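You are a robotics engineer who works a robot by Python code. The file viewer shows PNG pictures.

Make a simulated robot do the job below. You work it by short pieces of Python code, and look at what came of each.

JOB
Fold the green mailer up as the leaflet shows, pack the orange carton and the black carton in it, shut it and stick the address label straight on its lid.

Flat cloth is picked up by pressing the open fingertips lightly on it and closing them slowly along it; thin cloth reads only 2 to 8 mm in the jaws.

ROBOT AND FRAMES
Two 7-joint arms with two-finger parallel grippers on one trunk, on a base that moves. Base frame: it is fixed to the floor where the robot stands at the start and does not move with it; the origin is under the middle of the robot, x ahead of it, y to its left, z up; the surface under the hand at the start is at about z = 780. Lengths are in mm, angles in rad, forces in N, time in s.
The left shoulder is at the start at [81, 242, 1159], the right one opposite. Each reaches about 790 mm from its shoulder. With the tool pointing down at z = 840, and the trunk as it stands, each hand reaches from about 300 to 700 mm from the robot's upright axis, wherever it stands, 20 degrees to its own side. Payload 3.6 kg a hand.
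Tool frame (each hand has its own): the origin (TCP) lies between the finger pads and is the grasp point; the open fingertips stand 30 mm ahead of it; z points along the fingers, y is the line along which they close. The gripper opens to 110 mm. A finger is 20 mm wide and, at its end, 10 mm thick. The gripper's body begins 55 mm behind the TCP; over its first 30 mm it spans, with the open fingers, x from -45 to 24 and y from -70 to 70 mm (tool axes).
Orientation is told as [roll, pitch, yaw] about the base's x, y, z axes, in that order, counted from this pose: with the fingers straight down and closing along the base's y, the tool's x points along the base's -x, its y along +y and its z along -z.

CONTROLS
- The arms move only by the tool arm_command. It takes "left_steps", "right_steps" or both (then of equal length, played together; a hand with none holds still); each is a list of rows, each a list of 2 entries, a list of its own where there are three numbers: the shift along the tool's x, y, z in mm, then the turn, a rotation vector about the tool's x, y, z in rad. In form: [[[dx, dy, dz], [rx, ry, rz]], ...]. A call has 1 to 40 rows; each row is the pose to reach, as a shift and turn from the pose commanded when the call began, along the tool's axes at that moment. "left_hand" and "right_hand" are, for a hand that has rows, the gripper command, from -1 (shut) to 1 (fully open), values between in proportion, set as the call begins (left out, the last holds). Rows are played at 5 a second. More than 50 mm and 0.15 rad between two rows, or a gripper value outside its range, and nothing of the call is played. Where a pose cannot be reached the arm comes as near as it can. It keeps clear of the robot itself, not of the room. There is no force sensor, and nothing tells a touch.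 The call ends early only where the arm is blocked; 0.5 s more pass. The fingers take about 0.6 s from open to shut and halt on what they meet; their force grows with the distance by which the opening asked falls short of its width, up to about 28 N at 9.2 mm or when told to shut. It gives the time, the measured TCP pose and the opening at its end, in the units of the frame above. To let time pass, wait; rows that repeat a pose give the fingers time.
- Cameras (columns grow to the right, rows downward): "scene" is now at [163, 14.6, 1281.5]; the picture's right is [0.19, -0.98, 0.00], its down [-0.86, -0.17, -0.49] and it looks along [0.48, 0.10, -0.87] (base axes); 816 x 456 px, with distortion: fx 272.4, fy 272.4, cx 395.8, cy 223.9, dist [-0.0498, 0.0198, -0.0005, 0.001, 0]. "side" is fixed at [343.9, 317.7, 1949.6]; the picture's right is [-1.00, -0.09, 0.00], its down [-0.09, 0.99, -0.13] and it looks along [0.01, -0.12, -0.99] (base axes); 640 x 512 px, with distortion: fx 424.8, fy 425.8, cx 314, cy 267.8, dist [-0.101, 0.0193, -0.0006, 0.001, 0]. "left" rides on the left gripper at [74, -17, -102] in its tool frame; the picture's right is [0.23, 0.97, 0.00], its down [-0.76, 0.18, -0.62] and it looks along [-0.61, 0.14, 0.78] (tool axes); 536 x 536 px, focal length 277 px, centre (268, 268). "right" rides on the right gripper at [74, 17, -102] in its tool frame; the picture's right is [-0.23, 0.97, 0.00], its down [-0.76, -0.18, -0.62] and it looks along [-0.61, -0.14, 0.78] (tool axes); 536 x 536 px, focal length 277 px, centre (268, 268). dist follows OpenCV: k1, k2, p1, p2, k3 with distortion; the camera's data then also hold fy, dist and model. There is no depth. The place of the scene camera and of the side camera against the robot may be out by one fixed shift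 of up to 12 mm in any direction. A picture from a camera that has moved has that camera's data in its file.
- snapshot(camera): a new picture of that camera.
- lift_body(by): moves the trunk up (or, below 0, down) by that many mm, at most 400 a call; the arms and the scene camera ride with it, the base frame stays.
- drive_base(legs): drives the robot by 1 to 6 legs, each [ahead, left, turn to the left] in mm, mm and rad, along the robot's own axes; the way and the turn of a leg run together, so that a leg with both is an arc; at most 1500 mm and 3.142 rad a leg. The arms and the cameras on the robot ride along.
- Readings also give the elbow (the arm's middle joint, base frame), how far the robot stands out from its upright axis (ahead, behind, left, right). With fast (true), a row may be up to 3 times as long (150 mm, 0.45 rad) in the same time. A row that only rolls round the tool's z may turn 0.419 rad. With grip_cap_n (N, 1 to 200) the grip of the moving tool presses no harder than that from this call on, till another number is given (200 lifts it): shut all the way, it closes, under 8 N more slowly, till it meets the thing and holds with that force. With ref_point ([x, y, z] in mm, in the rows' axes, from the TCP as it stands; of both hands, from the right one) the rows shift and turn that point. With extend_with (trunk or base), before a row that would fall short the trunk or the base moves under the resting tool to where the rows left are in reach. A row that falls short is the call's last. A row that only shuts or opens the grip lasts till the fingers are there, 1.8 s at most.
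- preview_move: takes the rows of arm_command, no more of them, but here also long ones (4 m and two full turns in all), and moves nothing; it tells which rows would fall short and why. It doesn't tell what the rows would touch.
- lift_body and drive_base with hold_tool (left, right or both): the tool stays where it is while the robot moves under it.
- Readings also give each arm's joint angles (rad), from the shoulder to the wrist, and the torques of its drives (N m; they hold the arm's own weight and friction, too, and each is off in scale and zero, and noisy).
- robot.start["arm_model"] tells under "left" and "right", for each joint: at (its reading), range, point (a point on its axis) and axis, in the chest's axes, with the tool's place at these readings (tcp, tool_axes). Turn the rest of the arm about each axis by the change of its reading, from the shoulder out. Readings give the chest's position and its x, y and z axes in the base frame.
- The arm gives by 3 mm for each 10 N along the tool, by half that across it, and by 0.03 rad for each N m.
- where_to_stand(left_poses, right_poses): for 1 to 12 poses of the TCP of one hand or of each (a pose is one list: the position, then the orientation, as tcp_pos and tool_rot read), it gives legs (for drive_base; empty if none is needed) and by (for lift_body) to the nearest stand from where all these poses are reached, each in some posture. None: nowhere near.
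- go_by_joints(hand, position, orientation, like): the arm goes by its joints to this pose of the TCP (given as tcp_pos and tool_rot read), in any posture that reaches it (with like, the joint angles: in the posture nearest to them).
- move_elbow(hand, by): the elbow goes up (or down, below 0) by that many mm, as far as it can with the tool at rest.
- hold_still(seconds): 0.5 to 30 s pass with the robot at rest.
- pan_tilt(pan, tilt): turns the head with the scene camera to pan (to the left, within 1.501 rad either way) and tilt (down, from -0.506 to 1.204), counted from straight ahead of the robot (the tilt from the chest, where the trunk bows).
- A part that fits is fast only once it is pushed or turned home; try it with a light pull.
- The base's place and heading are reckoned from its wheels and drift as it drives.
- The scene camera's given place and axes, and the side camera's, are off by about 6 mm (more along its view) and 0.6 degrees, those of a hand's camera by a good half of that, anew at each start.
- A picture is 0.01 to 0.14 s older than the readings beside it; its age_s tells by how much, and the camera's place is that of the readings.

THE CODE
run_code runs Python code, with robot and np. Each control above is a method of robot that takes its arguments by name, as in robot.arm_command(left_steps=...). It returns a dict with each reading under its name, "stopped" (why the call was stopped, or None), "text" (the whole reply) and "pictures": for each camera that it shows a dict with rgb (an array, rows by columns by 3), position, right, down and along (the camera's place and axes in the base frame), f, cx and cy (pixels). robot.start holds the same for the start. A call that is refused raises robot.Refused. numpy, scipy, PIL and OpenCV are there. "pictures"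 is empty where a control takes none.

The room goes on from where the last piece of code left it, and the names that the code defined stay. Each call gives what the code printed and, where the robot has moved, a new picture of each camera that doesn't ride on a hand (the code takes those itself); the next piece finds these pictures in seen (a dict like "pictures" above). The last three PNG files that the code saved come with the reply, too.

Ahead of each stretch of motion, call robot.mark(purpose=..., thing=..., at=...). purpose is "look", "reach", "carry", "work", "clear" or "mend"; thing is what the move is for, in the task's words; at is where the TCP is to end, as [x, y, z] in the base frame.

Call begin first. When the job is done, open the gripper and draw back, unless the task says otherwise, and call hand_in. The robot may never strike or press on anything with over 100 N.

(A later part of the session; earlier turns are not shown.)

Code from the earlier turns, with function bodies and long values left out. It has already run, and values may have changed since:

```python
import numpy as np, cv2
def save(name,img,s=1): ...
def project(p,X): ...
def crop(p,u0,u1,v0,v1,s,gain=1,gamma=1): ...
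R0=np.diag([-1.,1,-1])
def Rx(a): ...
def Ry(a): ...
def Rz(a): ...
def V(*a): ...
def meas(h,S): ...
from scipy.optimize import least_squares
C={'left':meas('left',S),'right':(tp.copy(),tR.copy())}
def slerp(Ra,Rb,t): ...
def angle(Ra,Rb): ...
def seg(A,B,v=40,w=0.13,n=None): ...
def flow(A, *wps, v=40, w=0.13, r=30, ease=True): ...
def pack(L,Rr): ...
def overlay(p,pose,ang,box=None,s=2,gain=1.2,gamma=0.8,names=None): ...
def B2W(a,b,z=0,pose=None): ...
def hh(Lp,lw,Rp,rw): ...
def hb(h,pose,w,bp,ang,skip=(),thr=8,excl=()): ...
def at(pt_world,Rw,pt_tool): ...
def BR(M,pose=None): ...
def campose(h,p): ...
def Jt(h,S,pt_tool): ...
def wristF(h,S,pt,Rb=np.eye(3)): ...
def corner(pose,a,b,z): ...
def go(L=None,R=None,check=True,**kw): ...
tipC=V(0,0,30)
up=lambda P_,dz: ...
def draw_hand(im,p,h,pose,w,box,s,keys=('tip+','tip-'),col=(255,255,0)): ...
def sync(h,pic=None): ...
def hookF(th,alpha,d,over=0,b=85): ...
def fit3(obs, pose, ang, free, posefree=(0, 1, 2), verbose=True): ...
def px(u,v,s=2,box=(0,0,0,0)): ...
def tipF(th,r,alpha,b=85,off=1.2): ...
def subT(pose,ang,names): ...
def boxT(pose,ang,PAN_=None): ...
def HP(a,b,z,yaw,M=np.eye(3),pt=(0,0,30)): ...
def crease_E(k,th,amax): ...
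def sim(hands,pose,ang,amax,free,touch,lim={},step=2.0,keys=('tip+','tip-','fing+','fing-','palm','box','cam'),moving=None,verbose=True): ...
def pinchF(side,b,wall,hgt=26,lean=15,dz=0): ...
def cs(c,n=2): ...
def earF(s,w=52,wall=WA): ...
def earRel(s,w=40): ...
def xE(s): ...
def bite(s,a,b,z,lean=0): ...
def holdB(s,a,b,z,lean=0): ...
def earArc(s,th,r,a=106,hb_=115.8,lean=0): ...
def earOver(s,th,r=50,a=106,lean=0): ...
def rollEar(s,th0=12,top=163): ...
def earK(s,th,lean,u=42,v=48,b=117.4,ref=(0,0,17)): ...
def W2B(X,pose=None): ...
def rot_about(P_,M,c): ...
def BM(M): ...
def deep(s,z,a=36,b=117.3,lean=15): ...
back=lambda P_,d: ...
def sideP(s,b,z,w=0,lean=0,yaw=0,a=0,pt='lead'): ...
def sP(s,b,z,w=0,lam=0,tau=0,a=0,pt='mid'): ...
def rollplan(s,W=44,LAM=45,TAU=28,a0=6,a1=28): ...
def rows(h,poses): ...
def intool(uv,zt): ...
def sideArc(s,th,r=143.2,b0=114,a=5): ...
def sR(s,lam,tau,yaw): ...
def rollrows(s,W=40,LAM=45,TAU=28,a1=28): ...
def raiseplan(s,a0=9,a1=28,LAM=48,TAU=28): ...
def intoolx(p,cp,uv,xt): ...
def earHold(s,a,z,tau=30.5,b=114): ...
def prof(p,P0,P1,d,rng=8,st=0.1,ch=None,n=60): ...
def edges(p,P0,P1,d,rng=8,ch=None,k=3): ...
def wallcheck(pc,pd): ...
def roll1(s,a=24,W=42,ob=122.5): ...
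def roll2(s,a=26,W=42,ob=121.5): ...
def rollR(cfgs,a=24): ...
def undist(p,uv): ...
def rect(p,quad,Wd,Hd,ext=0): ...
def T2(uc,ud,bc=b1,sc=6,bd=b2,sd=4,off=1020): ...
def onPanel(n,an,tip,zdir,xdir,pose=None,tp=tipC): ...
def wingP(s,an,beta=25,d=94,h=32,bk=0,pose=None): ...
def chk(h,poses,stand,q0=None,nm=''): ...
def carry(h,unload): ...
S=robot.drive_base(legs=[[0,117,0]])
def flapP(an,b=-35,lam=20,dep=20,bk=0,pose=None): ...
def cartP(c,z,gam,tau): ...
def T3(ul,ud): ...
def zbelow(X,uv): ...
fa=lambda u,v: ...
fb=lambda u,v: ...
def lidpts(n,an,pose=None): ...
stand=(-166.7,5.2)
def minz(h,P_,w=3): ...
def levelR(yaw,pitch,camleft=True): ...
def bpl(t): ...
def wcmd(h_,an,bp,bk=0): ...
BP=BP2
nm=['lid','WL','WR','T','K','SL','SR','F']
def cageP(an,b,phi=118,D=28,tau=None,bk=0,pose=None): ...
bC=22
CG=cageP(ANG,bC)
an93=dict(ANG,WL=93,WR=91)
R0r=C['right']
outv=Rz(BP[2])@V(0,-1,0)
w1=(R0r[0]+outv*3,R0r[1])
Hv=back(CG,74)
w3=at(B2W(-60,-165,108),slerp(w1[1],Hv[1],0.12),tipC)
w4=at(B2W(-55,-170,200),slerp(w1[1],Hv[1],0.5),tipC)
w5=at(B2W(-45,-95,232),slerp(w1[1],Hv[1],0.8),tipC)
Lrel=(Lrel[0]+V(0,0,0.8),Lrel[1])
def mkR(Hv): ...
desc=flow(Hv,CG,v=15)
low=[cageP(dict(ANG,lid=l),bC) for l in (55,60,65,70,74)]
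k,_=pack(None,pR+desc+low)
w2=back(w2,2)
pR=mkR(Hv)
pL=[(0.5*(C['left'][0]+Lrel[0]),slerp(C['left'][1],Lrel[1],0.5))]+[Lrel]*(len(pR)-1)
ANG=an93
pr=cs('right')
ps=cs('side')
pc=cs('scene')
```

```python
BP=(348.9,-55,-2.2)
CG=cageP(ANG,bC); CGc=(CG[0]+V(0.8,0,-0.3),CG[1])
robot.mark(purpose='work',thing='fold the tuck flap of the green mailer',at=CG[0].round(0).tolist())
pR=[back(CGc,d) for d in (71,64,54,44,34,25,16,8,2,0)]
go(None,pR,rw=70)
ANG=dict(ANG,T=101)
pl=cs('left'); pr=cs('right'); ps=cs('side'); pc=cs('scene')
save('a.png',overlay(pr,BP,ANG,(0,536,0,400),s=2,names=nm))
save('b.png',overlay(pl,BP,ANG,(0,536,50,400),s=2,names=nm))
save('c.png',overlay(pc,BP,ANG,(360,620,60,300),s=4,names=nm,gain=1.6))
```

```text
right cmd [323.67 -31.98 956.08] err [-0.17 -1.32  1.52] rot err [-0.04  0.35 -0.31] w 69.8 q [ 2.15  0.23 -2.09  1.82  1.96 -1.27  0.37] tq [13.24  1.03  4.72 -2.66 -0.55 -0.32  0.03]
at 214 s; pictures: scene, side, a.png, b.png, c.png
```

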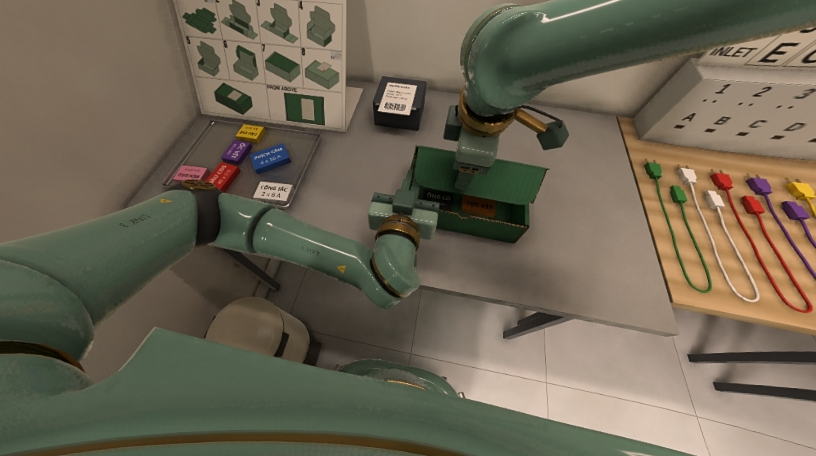

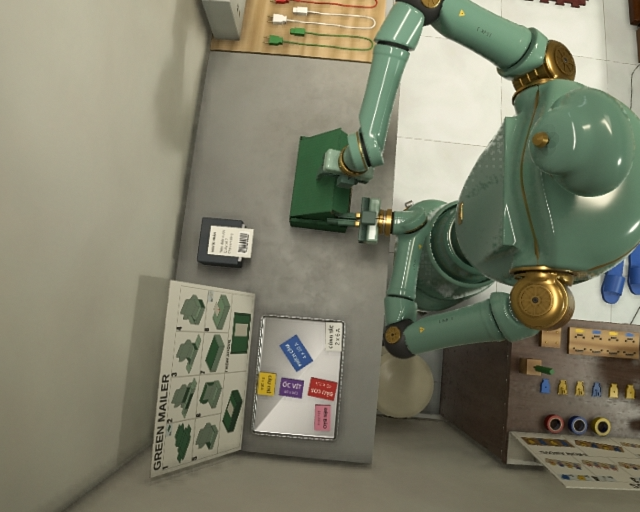

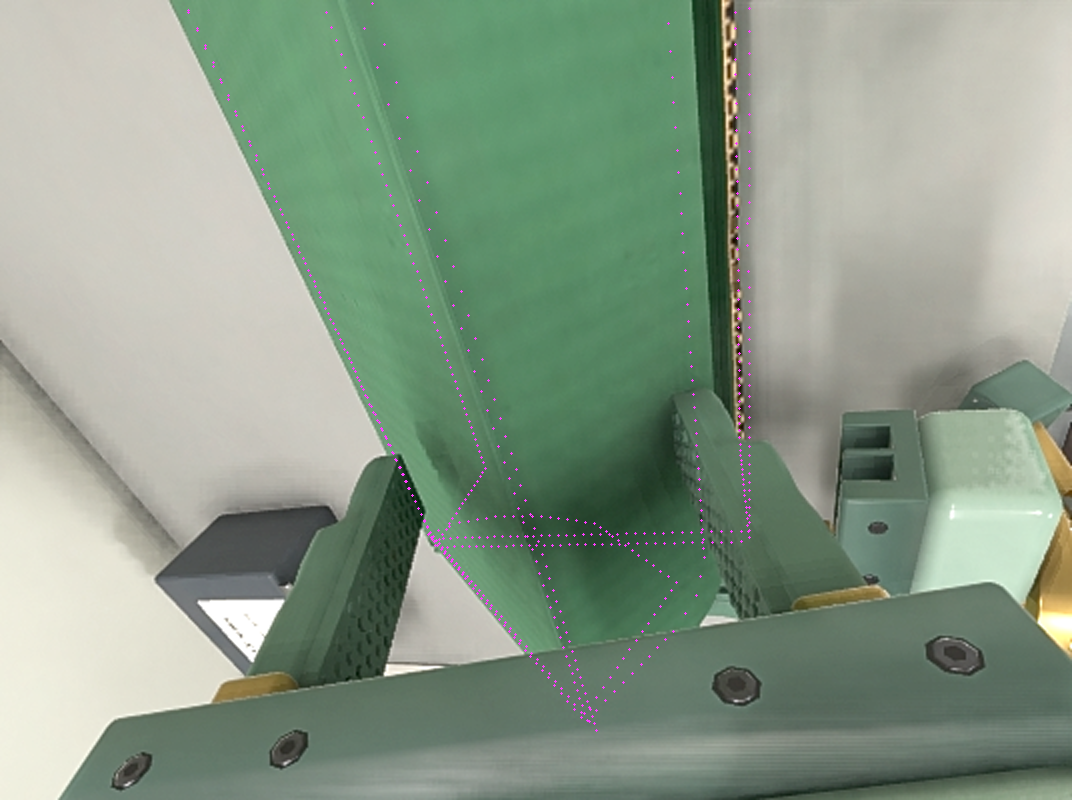

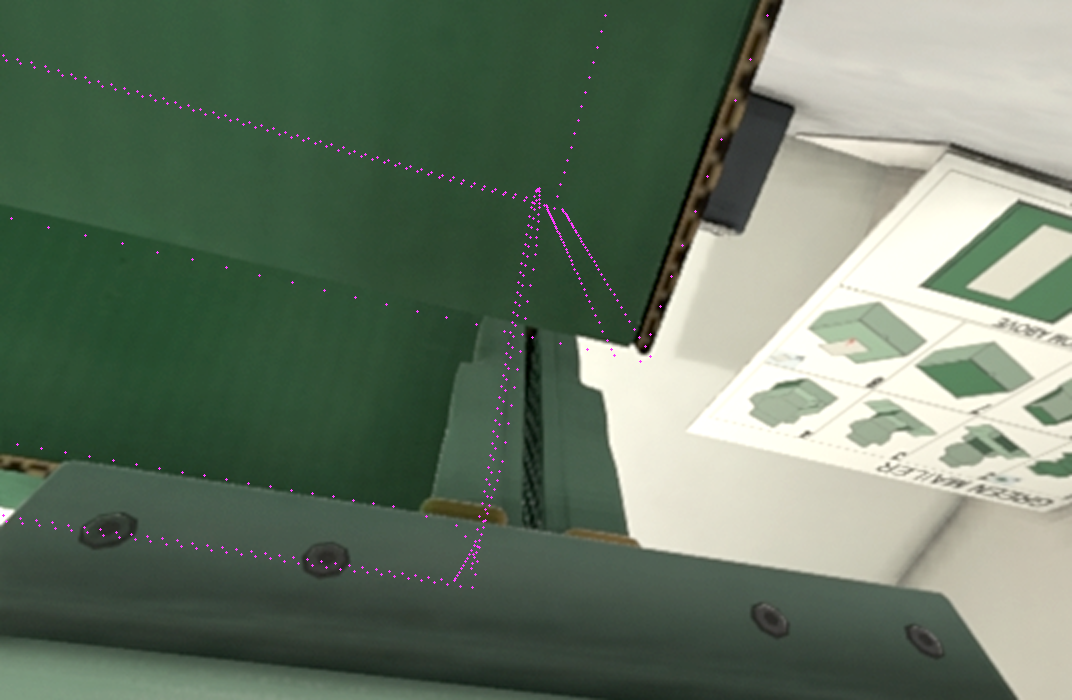

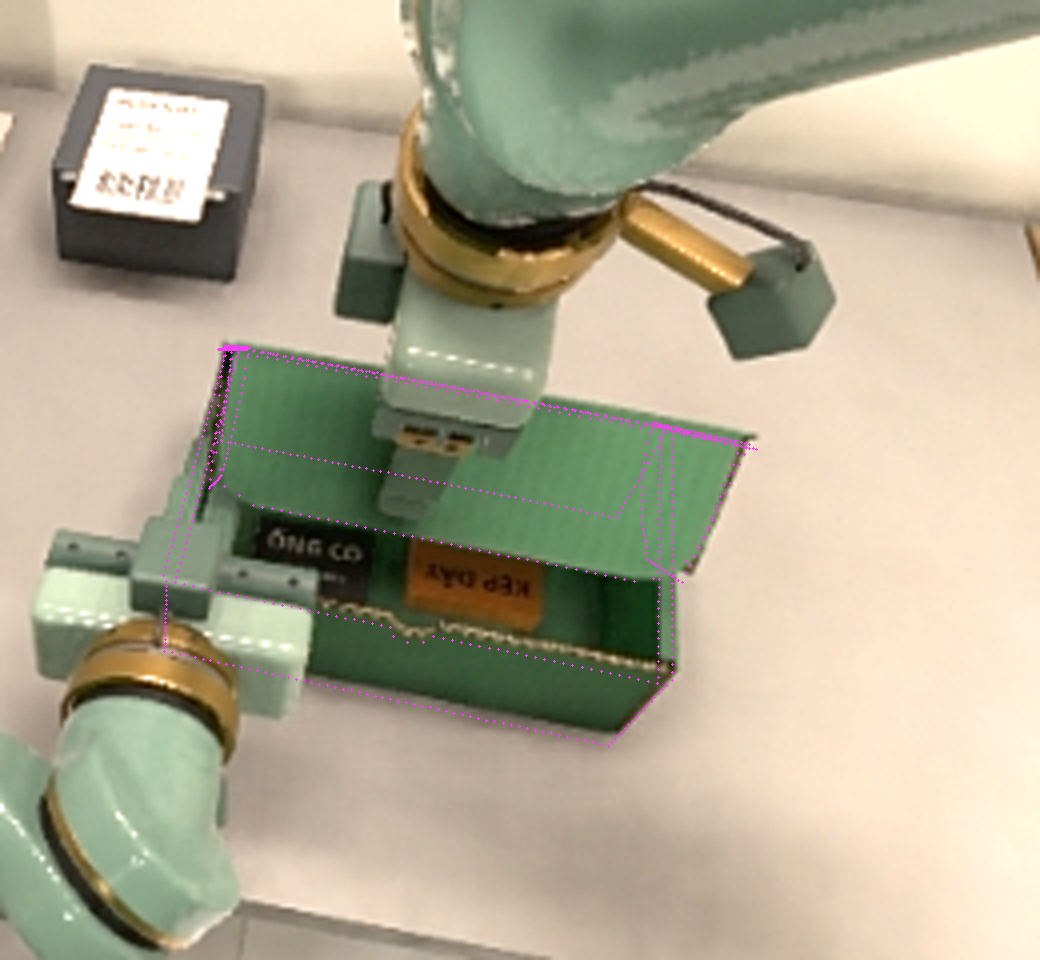

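```python
save('a.png',crop(pc,390,570,130,260,6,1.9,0.75))
save('b.png',crop(ps,280,380,115,245,8,1.3,0.8))
```

```text
at 214 s; pictures: a.png, b.png
```

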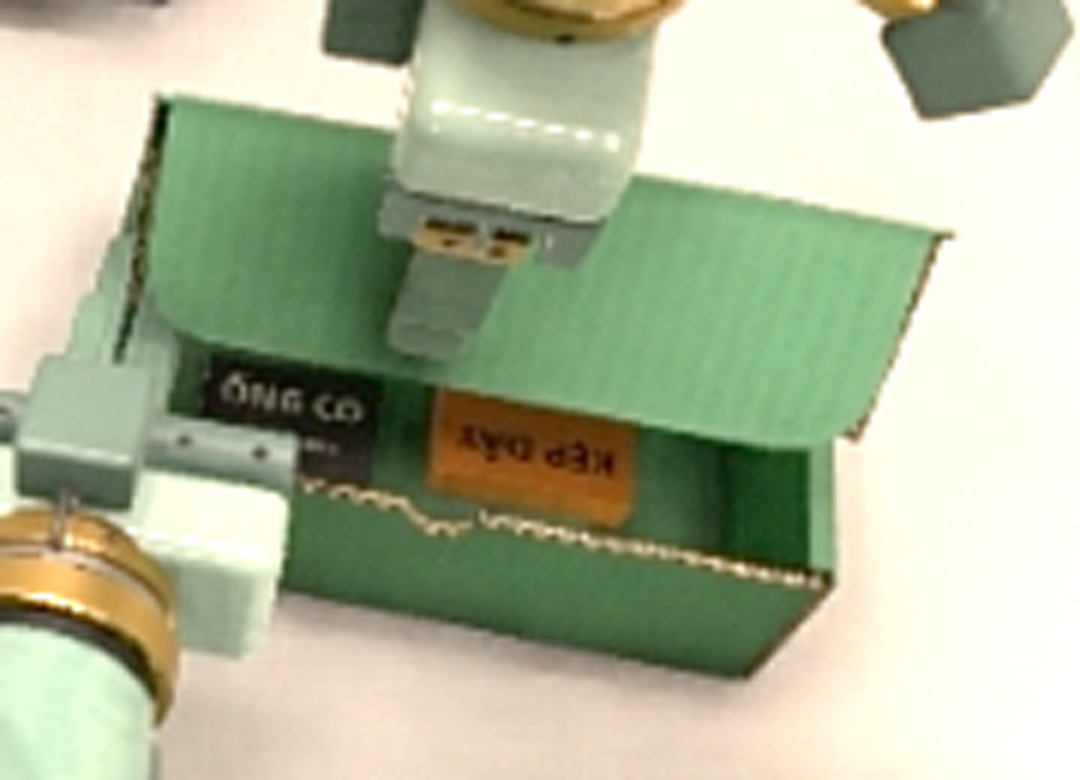

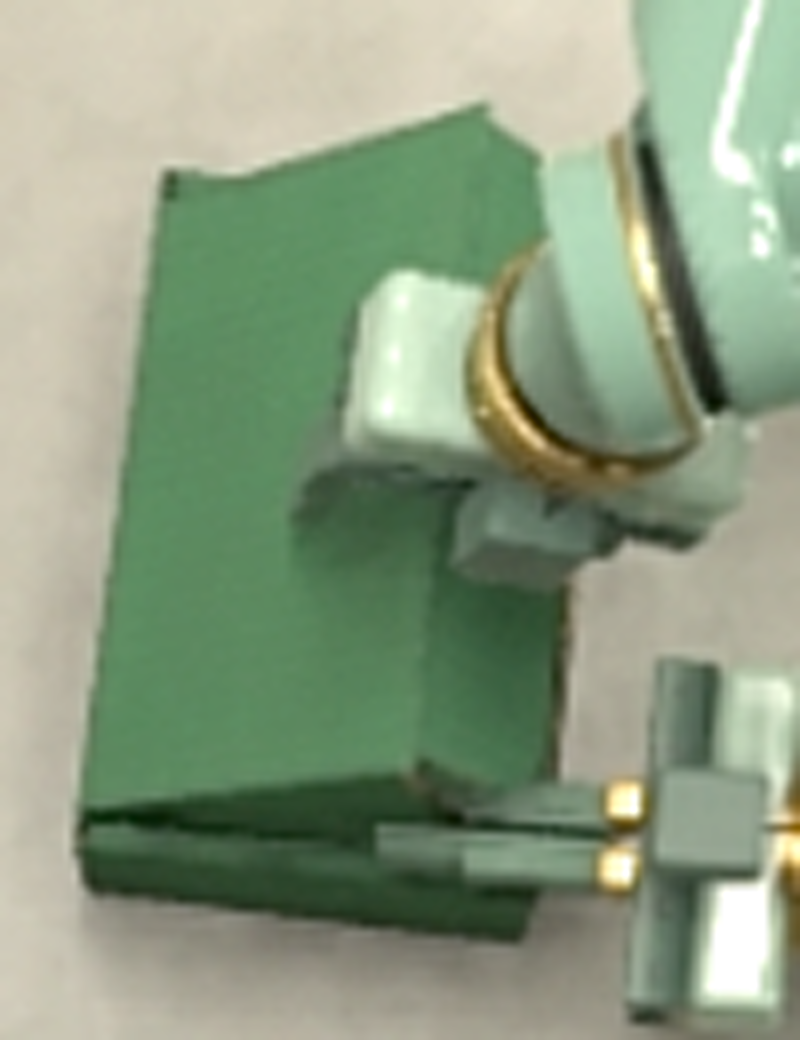

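```python
bs=(390,570,130,260); bd=(280,380,115,245)
obs=[(pc,px(745,678,6,bs),'base',(-77.9,-118.3,-2.7)),(pc,px(832,576,6,bs),'F',(-145.5,-117,-1.35)),(pc,px(955,235,6,bs),'lid',(294.2,-108,-2.7)),(pc,px(158,97,6,bs),'lid',(294.2,108,-2.7)),
(pc,px(858,440,6,bs),'WR',(266.2,-170,-1.35)),
(ps,px(165,172,8,bd),'K',(146.7,-116,-2.7)),(ps,px(522,940,8,bd),'base',(-77.9,118.3,-2.7)),(ps,px(88,890,8,bd),'base',(77.9,118.3,-2.7)),(ps,px(487,103,8,bd),'lid',(294.2,-108,-2.7)),(ps,px(412,778,8,bd),'lid',(294.2,108,-2.7))]
def fit6(obs,pose,ang,free):
    def un(x):
        an=dict(ang); 
        for i,k in enumerate(free): an[k]=x[6+i]
        return an
    def f(x):
        T=boxT(x[:3],un(x)); c=V(x[0],x[1],780); Rt=Rx(x[4])@Ry(x[5])
        return np.concatenate([project(p,Rt@(T[n][0]@V(*ab)+T[n][1]-c)+c+V(0,0,x[3]))-np.array(uv) for p,uv,n,ab in obs])
    s=least_squares(f,list(pose)+[0,0,0]+[ang[k] for k in free],loss='soft_l1'); print(s.x.round(1),s.fun.round(1)); return s.x
x=fit6(obs,BP,ANG,['lid'])
x=fit6(obs,BP,ANG,['lid','K'])
bp_,an_=fit3(obs,BP,ANG,['lid','K'])
# crease and flap edge in the right camera
for T_ in (92,95,98):
    print(T_,[project(pr,boxT(bp_,dict(an_,T=T_))['T'][0]@V(359.2,b,-2.7)+boxT(bp_,dict(an_,T=T_))['T'][1]).round(1)*2 for b in (-40,10)])
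print([project(pr,boxT(bp_,an_)['lid'][0]@V(296,b,-2)+boxT(bp_,an_)['lid'][1]).round(1)*2 for b in (-40,22)])
```

```text
[356.4 -55.4  -1.2   4.8  -0.1  -0.3  52.9] [ 0.6  0.8  0.5  0.6  0.6  0.1 -1.2 -0.1 -1.7 -0.3 -2.4  0.1  0.2  0.3 -0.8  0.1  0.1 -0.1 -0.1 -0.7]
[357.5 -56.4  -1.1   0.7  -0.4   0.6  45.   91.7] [ 0.7  0.7  0.3  0.1  0.9 -0.4 -1.2  0.1 -0.9  0.6 -0.5  0.9 -0.2  0.2 -1.   0.3  0.  -0.3 -0.  -0.7]
[358.54 -55.99  -0.78] {'F': 88.2, 'eFL': 90.0, 'eFR': 90.0, 'eKL': 90.0, 'eKR': 90.0, 'K': 91.8, 'lid': 44.4, 'OR': 90.0, 'SR': 87.0, 'IR': 93.0, 'OL': 90.0, 'SL': 87.0, 'IL': 93.0, 'T': 101.0, 'WL': 93.0, 'WR': 91.0} res [ 0.3  0.5  0.1  0.3  1.2 -0.2 -0.7  0.1 -0.8  0.6 -0.8  1.  -0.3  0.2 -1.2  0.5 -0.2 -0.6  0.2 -1.1]
92 [array([709.8, 111. ]), array([723.4, 355.6])]
95 [array([696.4, 113.8]), array([712.8, 353.4])]
98 [array([683.2, 116.8]), array([702. , 351.6])]
[array([417.6, 227.8]), array([523.6, 527.6])]
at 214 s; pictures: none, as the robot has not moved
```

```python
BP=(358.0,-56.0,-1.0); ANG=dict(ANG,K=91.3,lid=44.9,T=95)
CG=cageP(ANG,bC); print(CG[0]-C['right'][0],angle(CG[1],C['right'][1]))
eR=V(-0.3,-1,1.4)
CGc=(CG[0]-eR,CG[1])
go(None,seg(C['right'],CGc,1.2,0.01),rw=39,grip_cap_n=14)
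ANG=dict(ANG,T=118)
```

```text
[ 0.38 -1.42 -0.2 ] 0.021840708670530038
right cmd [324.35 -32.4  954.48] err [-0.15 -1.6  -1.08] rot err [-0.23  0.19 -0.36] w 47.8 q [ 2.14  0.23 -2.09  1.82  1.93 -1.26  0.36] tq [13.37 -0.06  5.45 -2.88 -0.22 -0.27  0.  ]
at 215 s; pictures: scene, side
```

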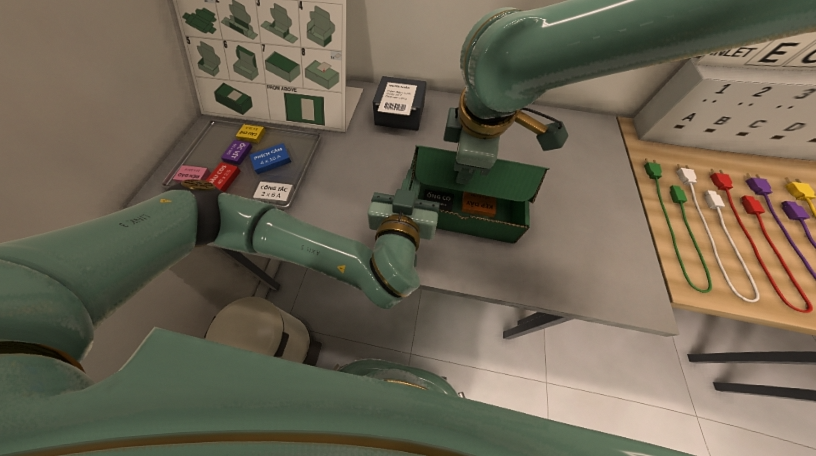

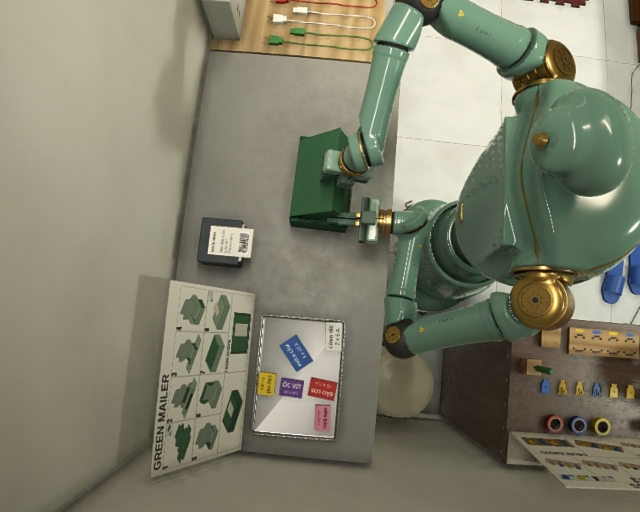

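```python
pl=cs('left'); pr=cs('right'); ps=cs('side'); pc=cs('scene')
save('a.png',overlay(pr,BP,ANG,(0,536,0,400),s=2,names=nm))
save('b.png',overlay(pl,BP,ANG,(0,536,50,400),s=2,names=nm))
save('c.png',overlay(pc,BP,ANG,(390,570,130,260),s=6,names=nm,gain=1.6))
```

```text
at 215 s; pictures: a.png, b.png, c.png
```

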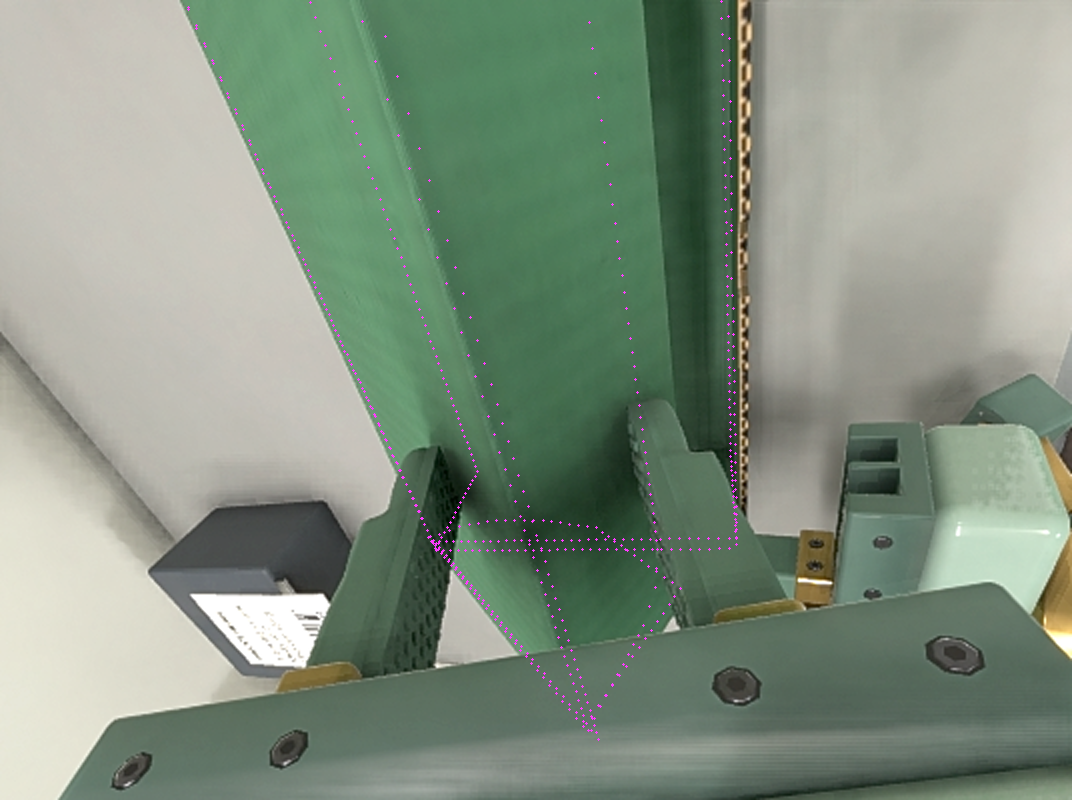

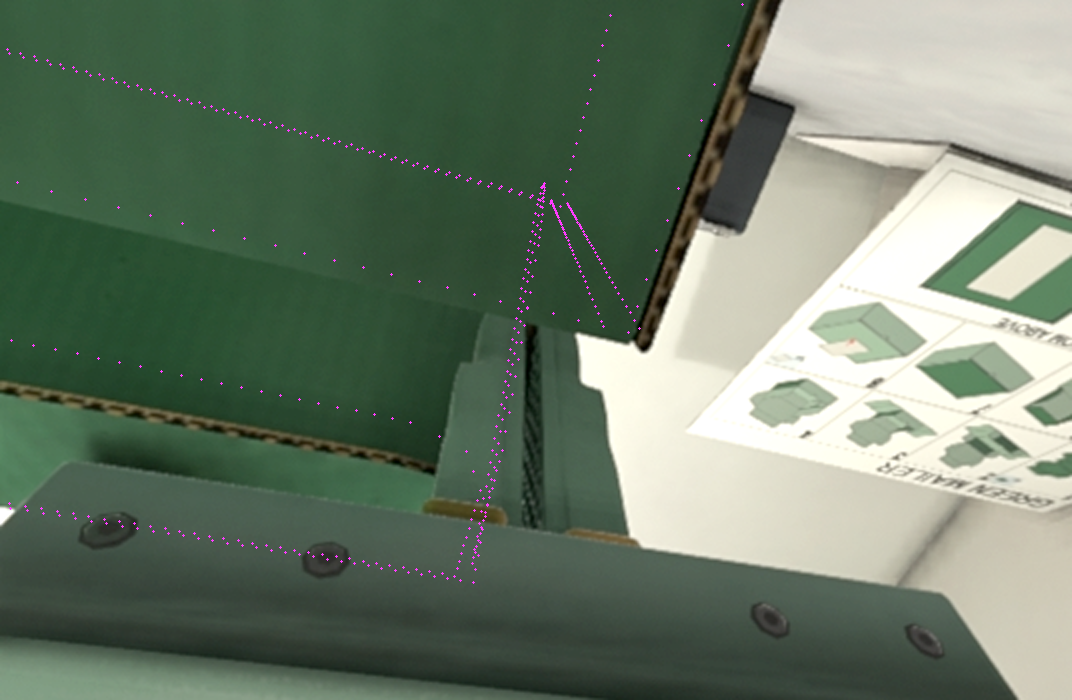

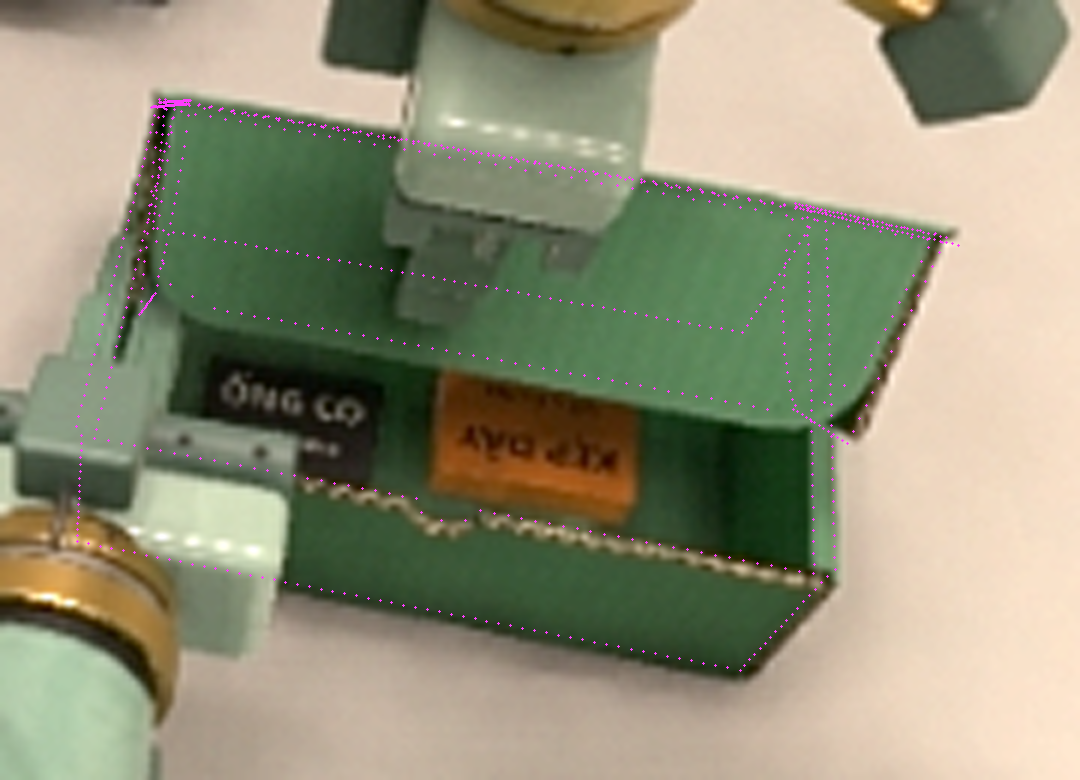

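```python
go(None,[C['right']],rw=38,grip_cap_n=200)
pl=cs('left'); pr=cs('right'); pc=cs('scene')
save('a.png',overlay(pr,BP,ANG,(0,536,0,400),s=2,names=nm))
save('b.png',overlay(pl,BP,ANG,(0,536,50,400),s=2,names=nm))
```

```text
right cmd [324.35 -32.4  954.48] err [ 0.95 -2.3   1.22] rot err [-0.23 -0.09 -0.42] w 39.7 q [ 2.14  0.23 -2.09  1.82  1.93 -1.26  0.35] tq [12.98 -0.34  5.09 -1.56  0.16 -0.03  0.06]
at 215 s; pictures: scene, side, a.png, b.png
```

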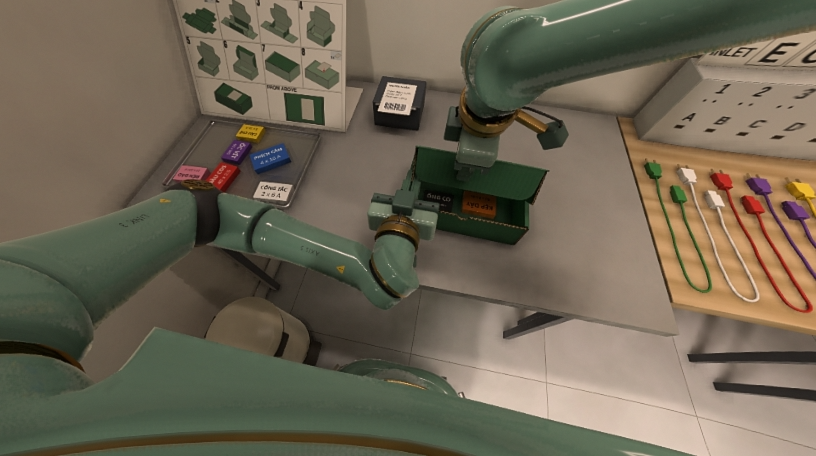

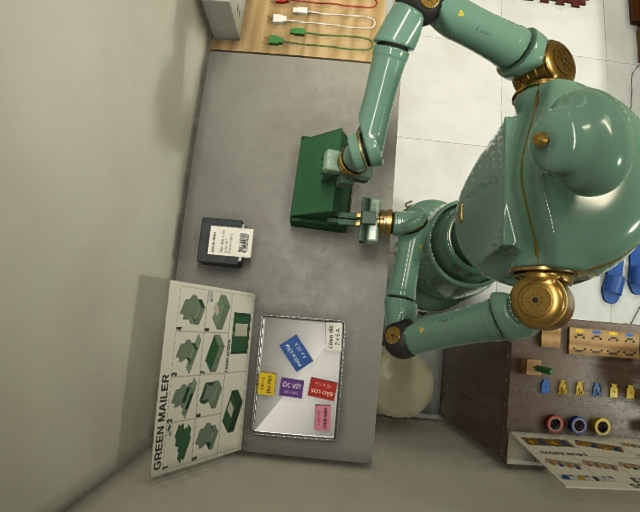

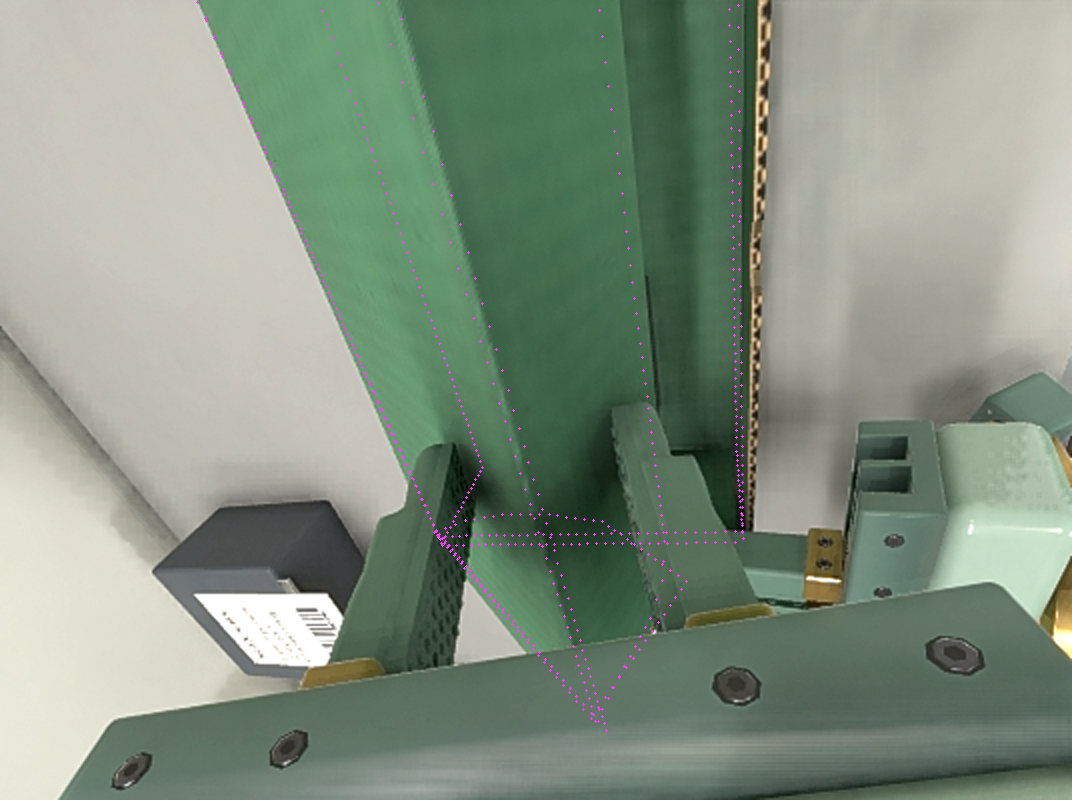

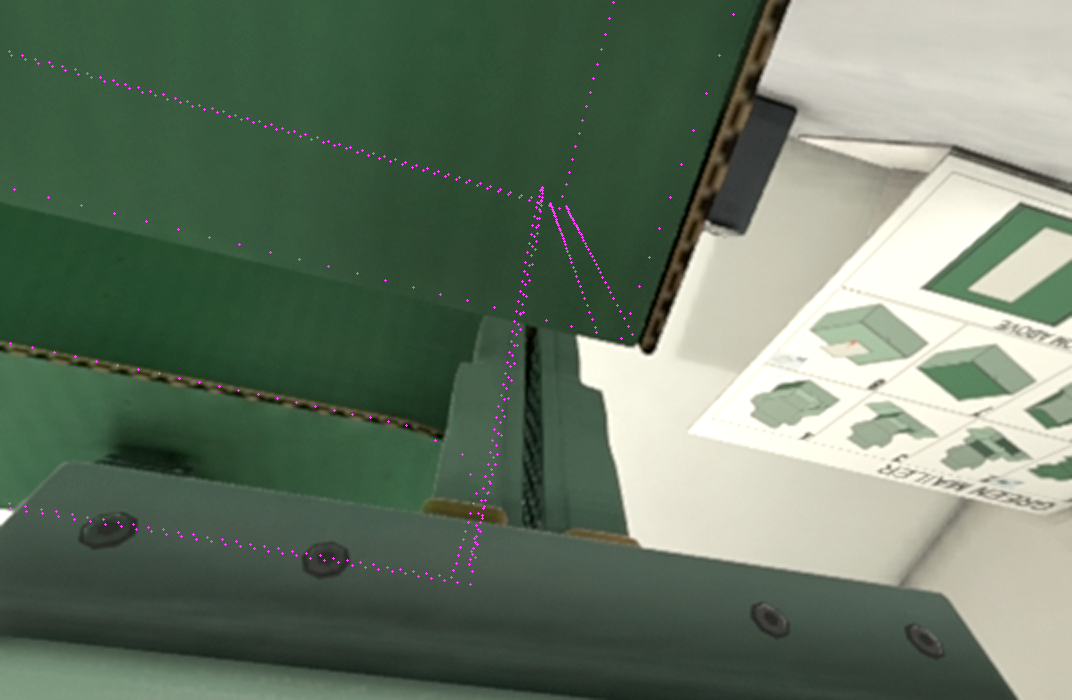

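```python
BP=(356.8,-56.0,-1.7); ANG=dict(ANG,T=116,K=91,lid=45.5)
L0=C['left']; lv=Rz(BP[2])@V(0,1,0)
Rl=levelR(-20,3)
Lg=at(V(546,131,853.5),Rl,tipC); Lh=back(Lg,45)
l1=(L0[0]+lv*1.0,L0[1])
l2=(back(l1,42)[0]+lv*2,L0[1])
l3=at(B2W(-58,170,102),slerp(L0[1],Rl,0.05),tipC)
l4=at(B2W(10,205,105),slerp(L0[1],Rl,0.6),tipC)
pL=[l1]+flow(l1,back(l1,20),v=20,ease=False)+flow(back(l1,20),l2,l3,l4,back(Lg,85),Lh,v=34,w=0.13,r=12)
for i,P_ in enumerate(pL):
    print(i,W2B(P_[0]+P_[1]@tipC).round(0),hb('left',P_,13,BP,dict(ANG,WL=91),thr=12),round(minz('left',P_,13)-780),round(np.linalg.norm(back(P_,190)[0]-V(-84,245,1160))),hh(P_,13,C['right'],40)[0])
chk('left',pL+[Lg],stand)
k,_=pack(pL+flow(Lh,Lg),None); print(robot.preview_move(**k)['text'][:600])
```

```text
0 [-23. 108.  97.] [('T', 'fing-', 0.5), ('WL', 'fing-', 4.3)] 14 374 49.8
1 [-43. 108. 100.] [('T', 'tip-', 2.7), ('WL', 'tip-', 4.3)] 17 361 61.3
2 [-63. 124. 103.] [('WL', 'tip-', 5.4)] 19 341 80.1
3 [-60. 156. 102.] [] 16 330 97.2
4 [-52. 173. 102.] [] 11 330 110.5
5 [-43. 178. 103.] [] 6 335 114.0
6 [-34. 183. 104.] [] 4 340 115.8
7 [-24. 188. 104.] [] 3 345 119.7
8 [-15. 192. 104.] [] 4 350 125.5
9 [ -6. 197. 105.] [] 7 356 133.1
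10 [  3. 201. 105.] [] 11 362 137.5
11 [ 13. 205. 104.] [] 16 369 142.2
12 [ 30. 208.  99.] [] 19 384 147.5
13 [ 47. 211.  94.] [] 24 399 155.8
14 [ 64. 213.  90.] [] 28 415 165.5
15 [ 82. 216.  84.] [] 25 430 170.5
16 [ 99. 218.  79.] [] 23 446 174.2
17 [129. 211.  77.] [] 21 471 170.7
18 [141. 207.  76.] [] 20 481 169.9
 left max err 0.0 q [ 1.62  0.29 -2.53  1.26 -0.33 -1.2   1.55] min|j6| 1.2 elbow [ 212.  319. 1099.] wrist [340. 206. 865.]
every row is in reach
at 215 s; pictures: scene, side
```

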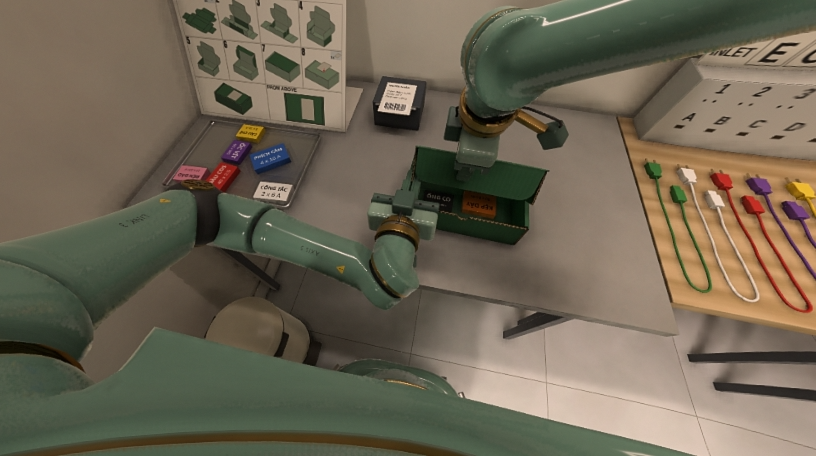

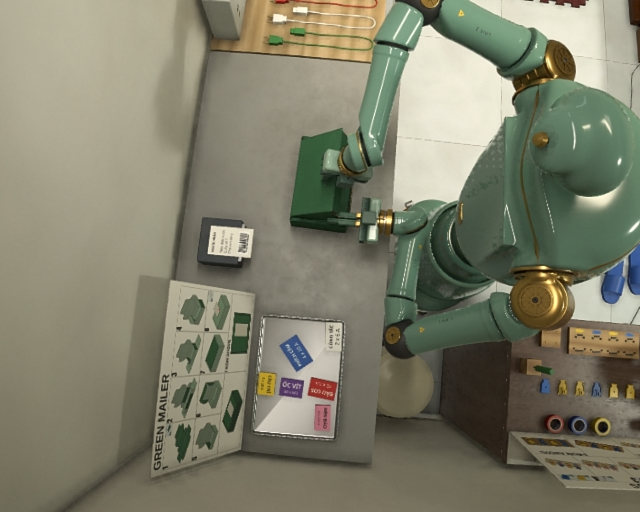

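```python
l3=at(B2W(-60,170,108),slerp(L0[1],Rl,0.03),tipC)
l4=at(B2W(10,205,130),slerp(L0[1],Rl,0.6),tipC)
pL=[l1]+flow(l1,back(l1,20),v=20,ease=False)+flow(back(l1,20),back(l2,2),l3,l4,back(Lg,85),Lh,v=34,w=0.13,r=12)
print([round(minz('left',P_,13)-780) for P_ in pL])
robot.mark(purpose='clear',thing='left wing of the green mailer, then toward the address label',at=Lh[0].round(0).tolist())
go(pL,None,lw=12)
ANG=dict(ANG,WL=91)
print(S['right_width'],meas('right',S)[0]-C['right'][0])
pl=cs('left'); pr=cs('right'); ps=cs('side'); pc=cs('scene')
save('a.png',overlay(pr,BP,ANG,(0,536,0,400),s=2,names=nm))
save('b.png',crop(pl,0,536,0,536,2,1.1,0.9))
save('c.png',overlay(pc,BP,ANG,(390,570,130,260),s=6,names=nm,gain=1.6))
```

```text
[14, 17, 21, 22, 20, 18, 17, 18, 21, 26, 33, 40, 39, 39, 39, 31, 24, 21, 20]
left cmd [475.62 156.62 857.43] err [-1.32 -0.42  1.87] rot err [ 0.13 -0.14 -0.12] w 12.6 q [ 1.46  0.57 -2.15  1.5  -0.54 -1.11  1.2 ] tq [16.77  0.79  4.25  1.15 -0.28 -0.84 -0.03]
39.6 [-0.45 -1.8  -1.18]
at 219 s; pictures: scene, side, a.png, b.png, c.png
```

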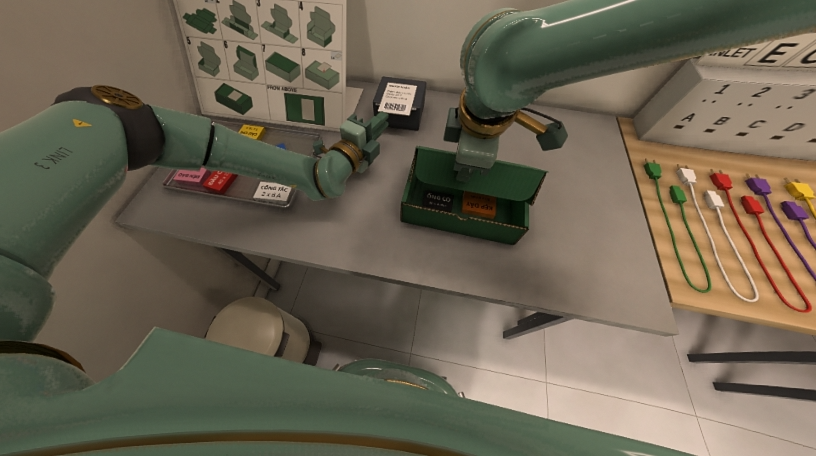

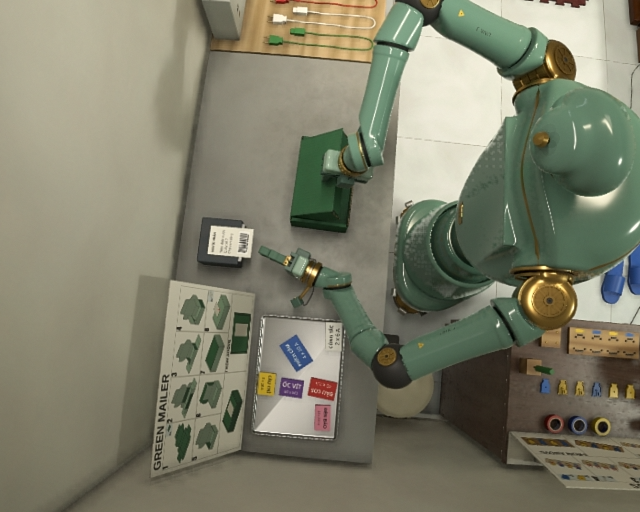

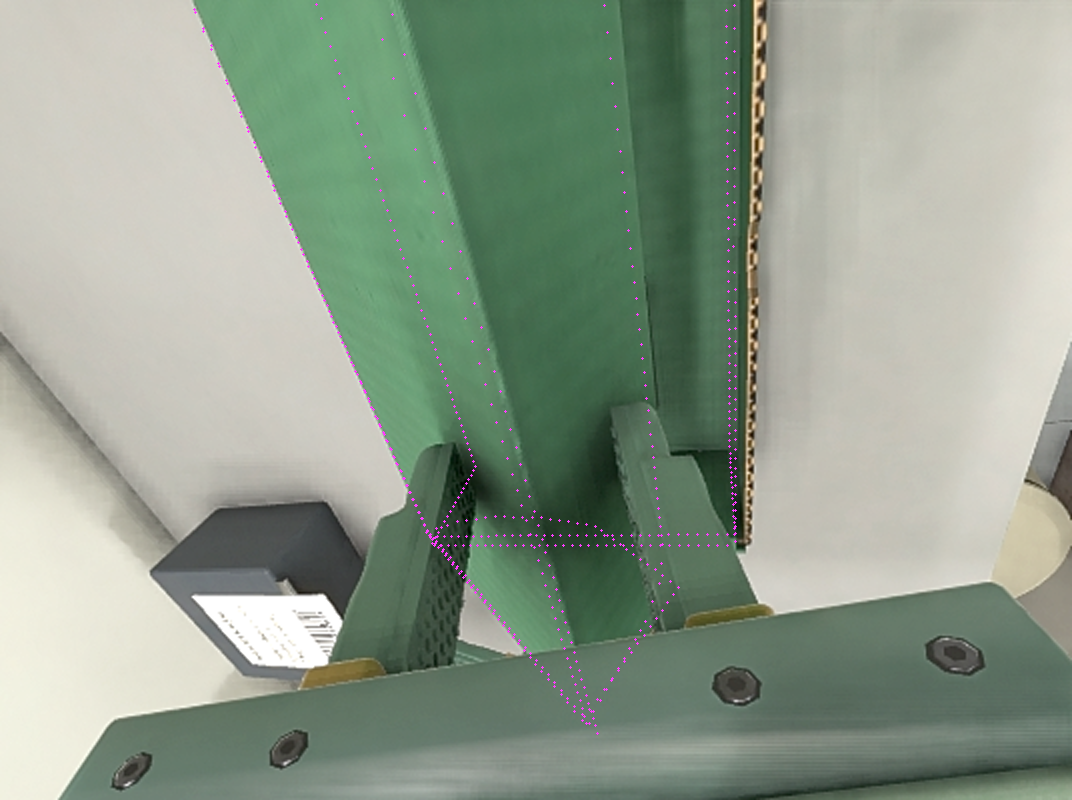

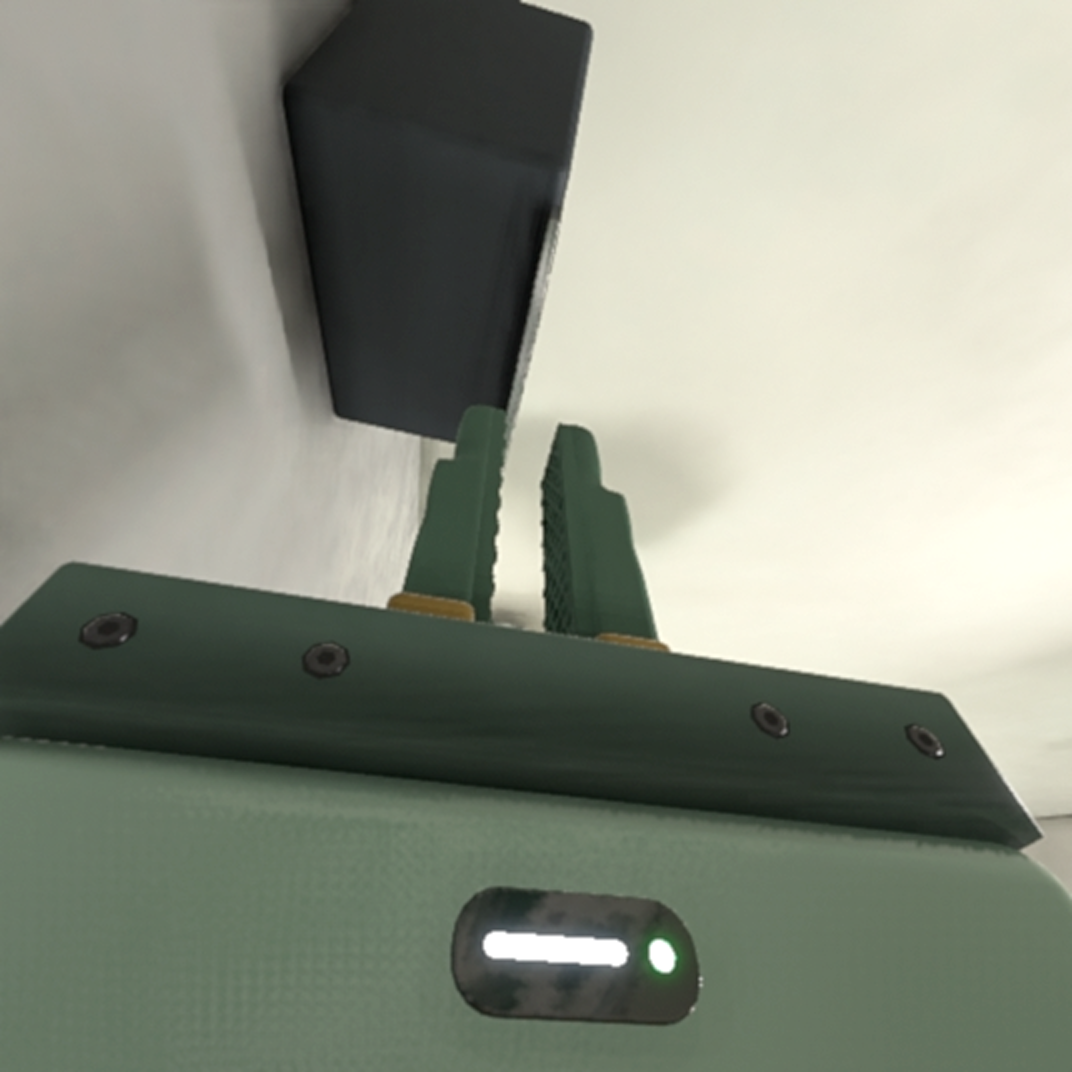

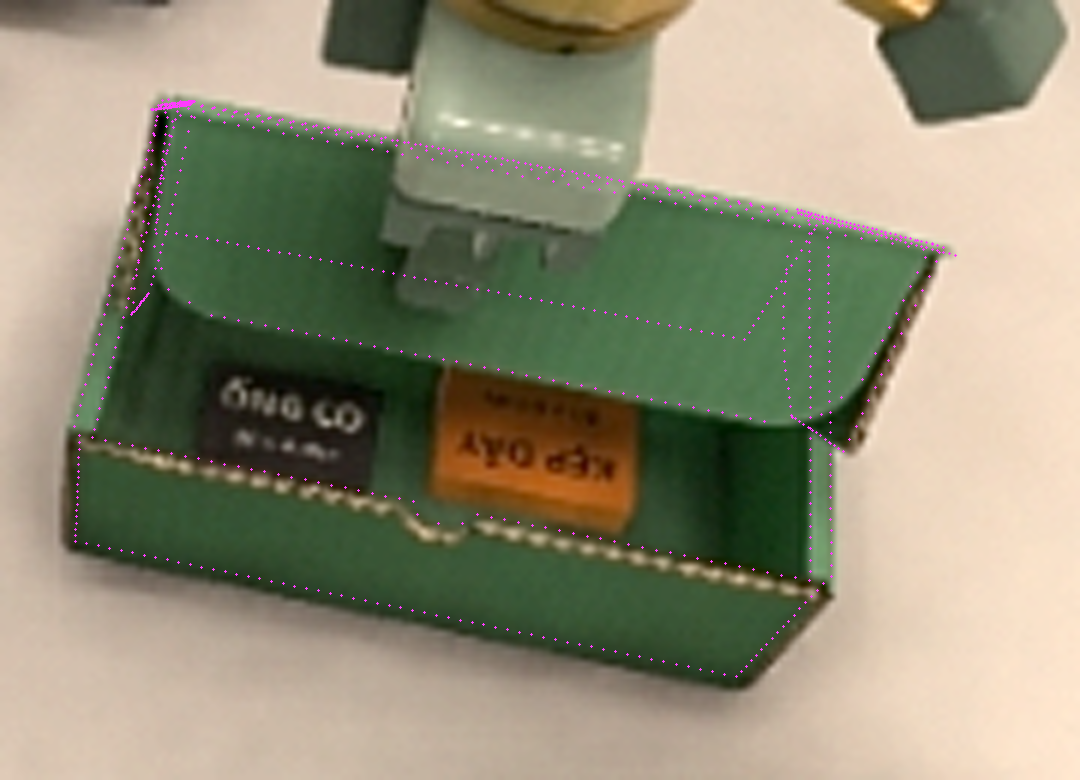

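```python
def lidturn(P_,dl,pose=None,an=None):
    R,t=boxT(pose or BP,an or ANG)['lid']; o=R@V(146.7,0,0)+t
    Q=Rz((pose or BP)[2])@Ry(-dl)@Rz(-(pose or BP)[2]); return (o+Q@(P_[0]-o),Q@P_[1])
P0=C['right']; A0=dict(ANG)
dls=[2,6,10,14,18,21,23]
pR=[lidturn(P0,d) for d in dls]
for d,P_ in zip(dls,pR):
    an=dict(A0,lid=A0['lid']+d); print(d,hb('right',P_,40,BP,an,thr=14),lidpts('T',an)[3].round(0))
robot.mark(purpose='work',thing='shut the lid of the green mailer',at=pR[-1][0].round(0).tolist())
go(None,pR)
ANG=dict(A0,lid=A0['lid']+23)
pr=cs('right'); ps=cs('side'); pc=cs('scene')
save('a.png',overlay(pr,BP,ANG,(0,536,0,400),s=2,names=nm))
save('b.png',overlay(ps,BP,ANG,(280,380,115,245),s=8,names=nm))
save('c.png',overlay(pc,BP,ANG,(390,570,130,260),s=6,names=nm,gain=1.6))
```

```text
2 [('lid', 'tip-', 0.4), ('T', 'tip+', -0.2)] [-53. -82. 108.]
6 [('lid', 'tip-', 0.3), ('T', 'tip+', -0.1)] [-55. -82.  99.]
10 [('lid', 'tip-', 0.3), ('T', 'tip+', -0.1)] [-56. -82.  90.]
14 [('lid', 'tip-', 0.3), ('T', 'tip+', -0.1)] [-57. -82.  81.]
18 [('lid', 'tip-', 0.3), ('T', 'tip+', -0.0)] [-57. -82.  71.]
21 [('lid', 'tip-', 0.3), ('T', 'tip+', -0.0)] [-57. -82.  64.]
23 [('F', 'tip+', 12.6), ('lid', 'tip-', 0.3), ('T', 'tip+', -0.0)] [-57. -82.  60.]
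right cmd [292.71 -31.46 904.84] err [-1.71 -0.44  0.06] rot err [-0.07 -0.19 -0.54] w 39.3 q [ 2.12  0.06 -2.28  2.11  1.3  -1.39  1.15] tq [12.49  0.32  5.09 -1.73 -0.28 -0.38  0.  ]
at 221 s; pictures: scene, side, a.png, b.png, c.png
```

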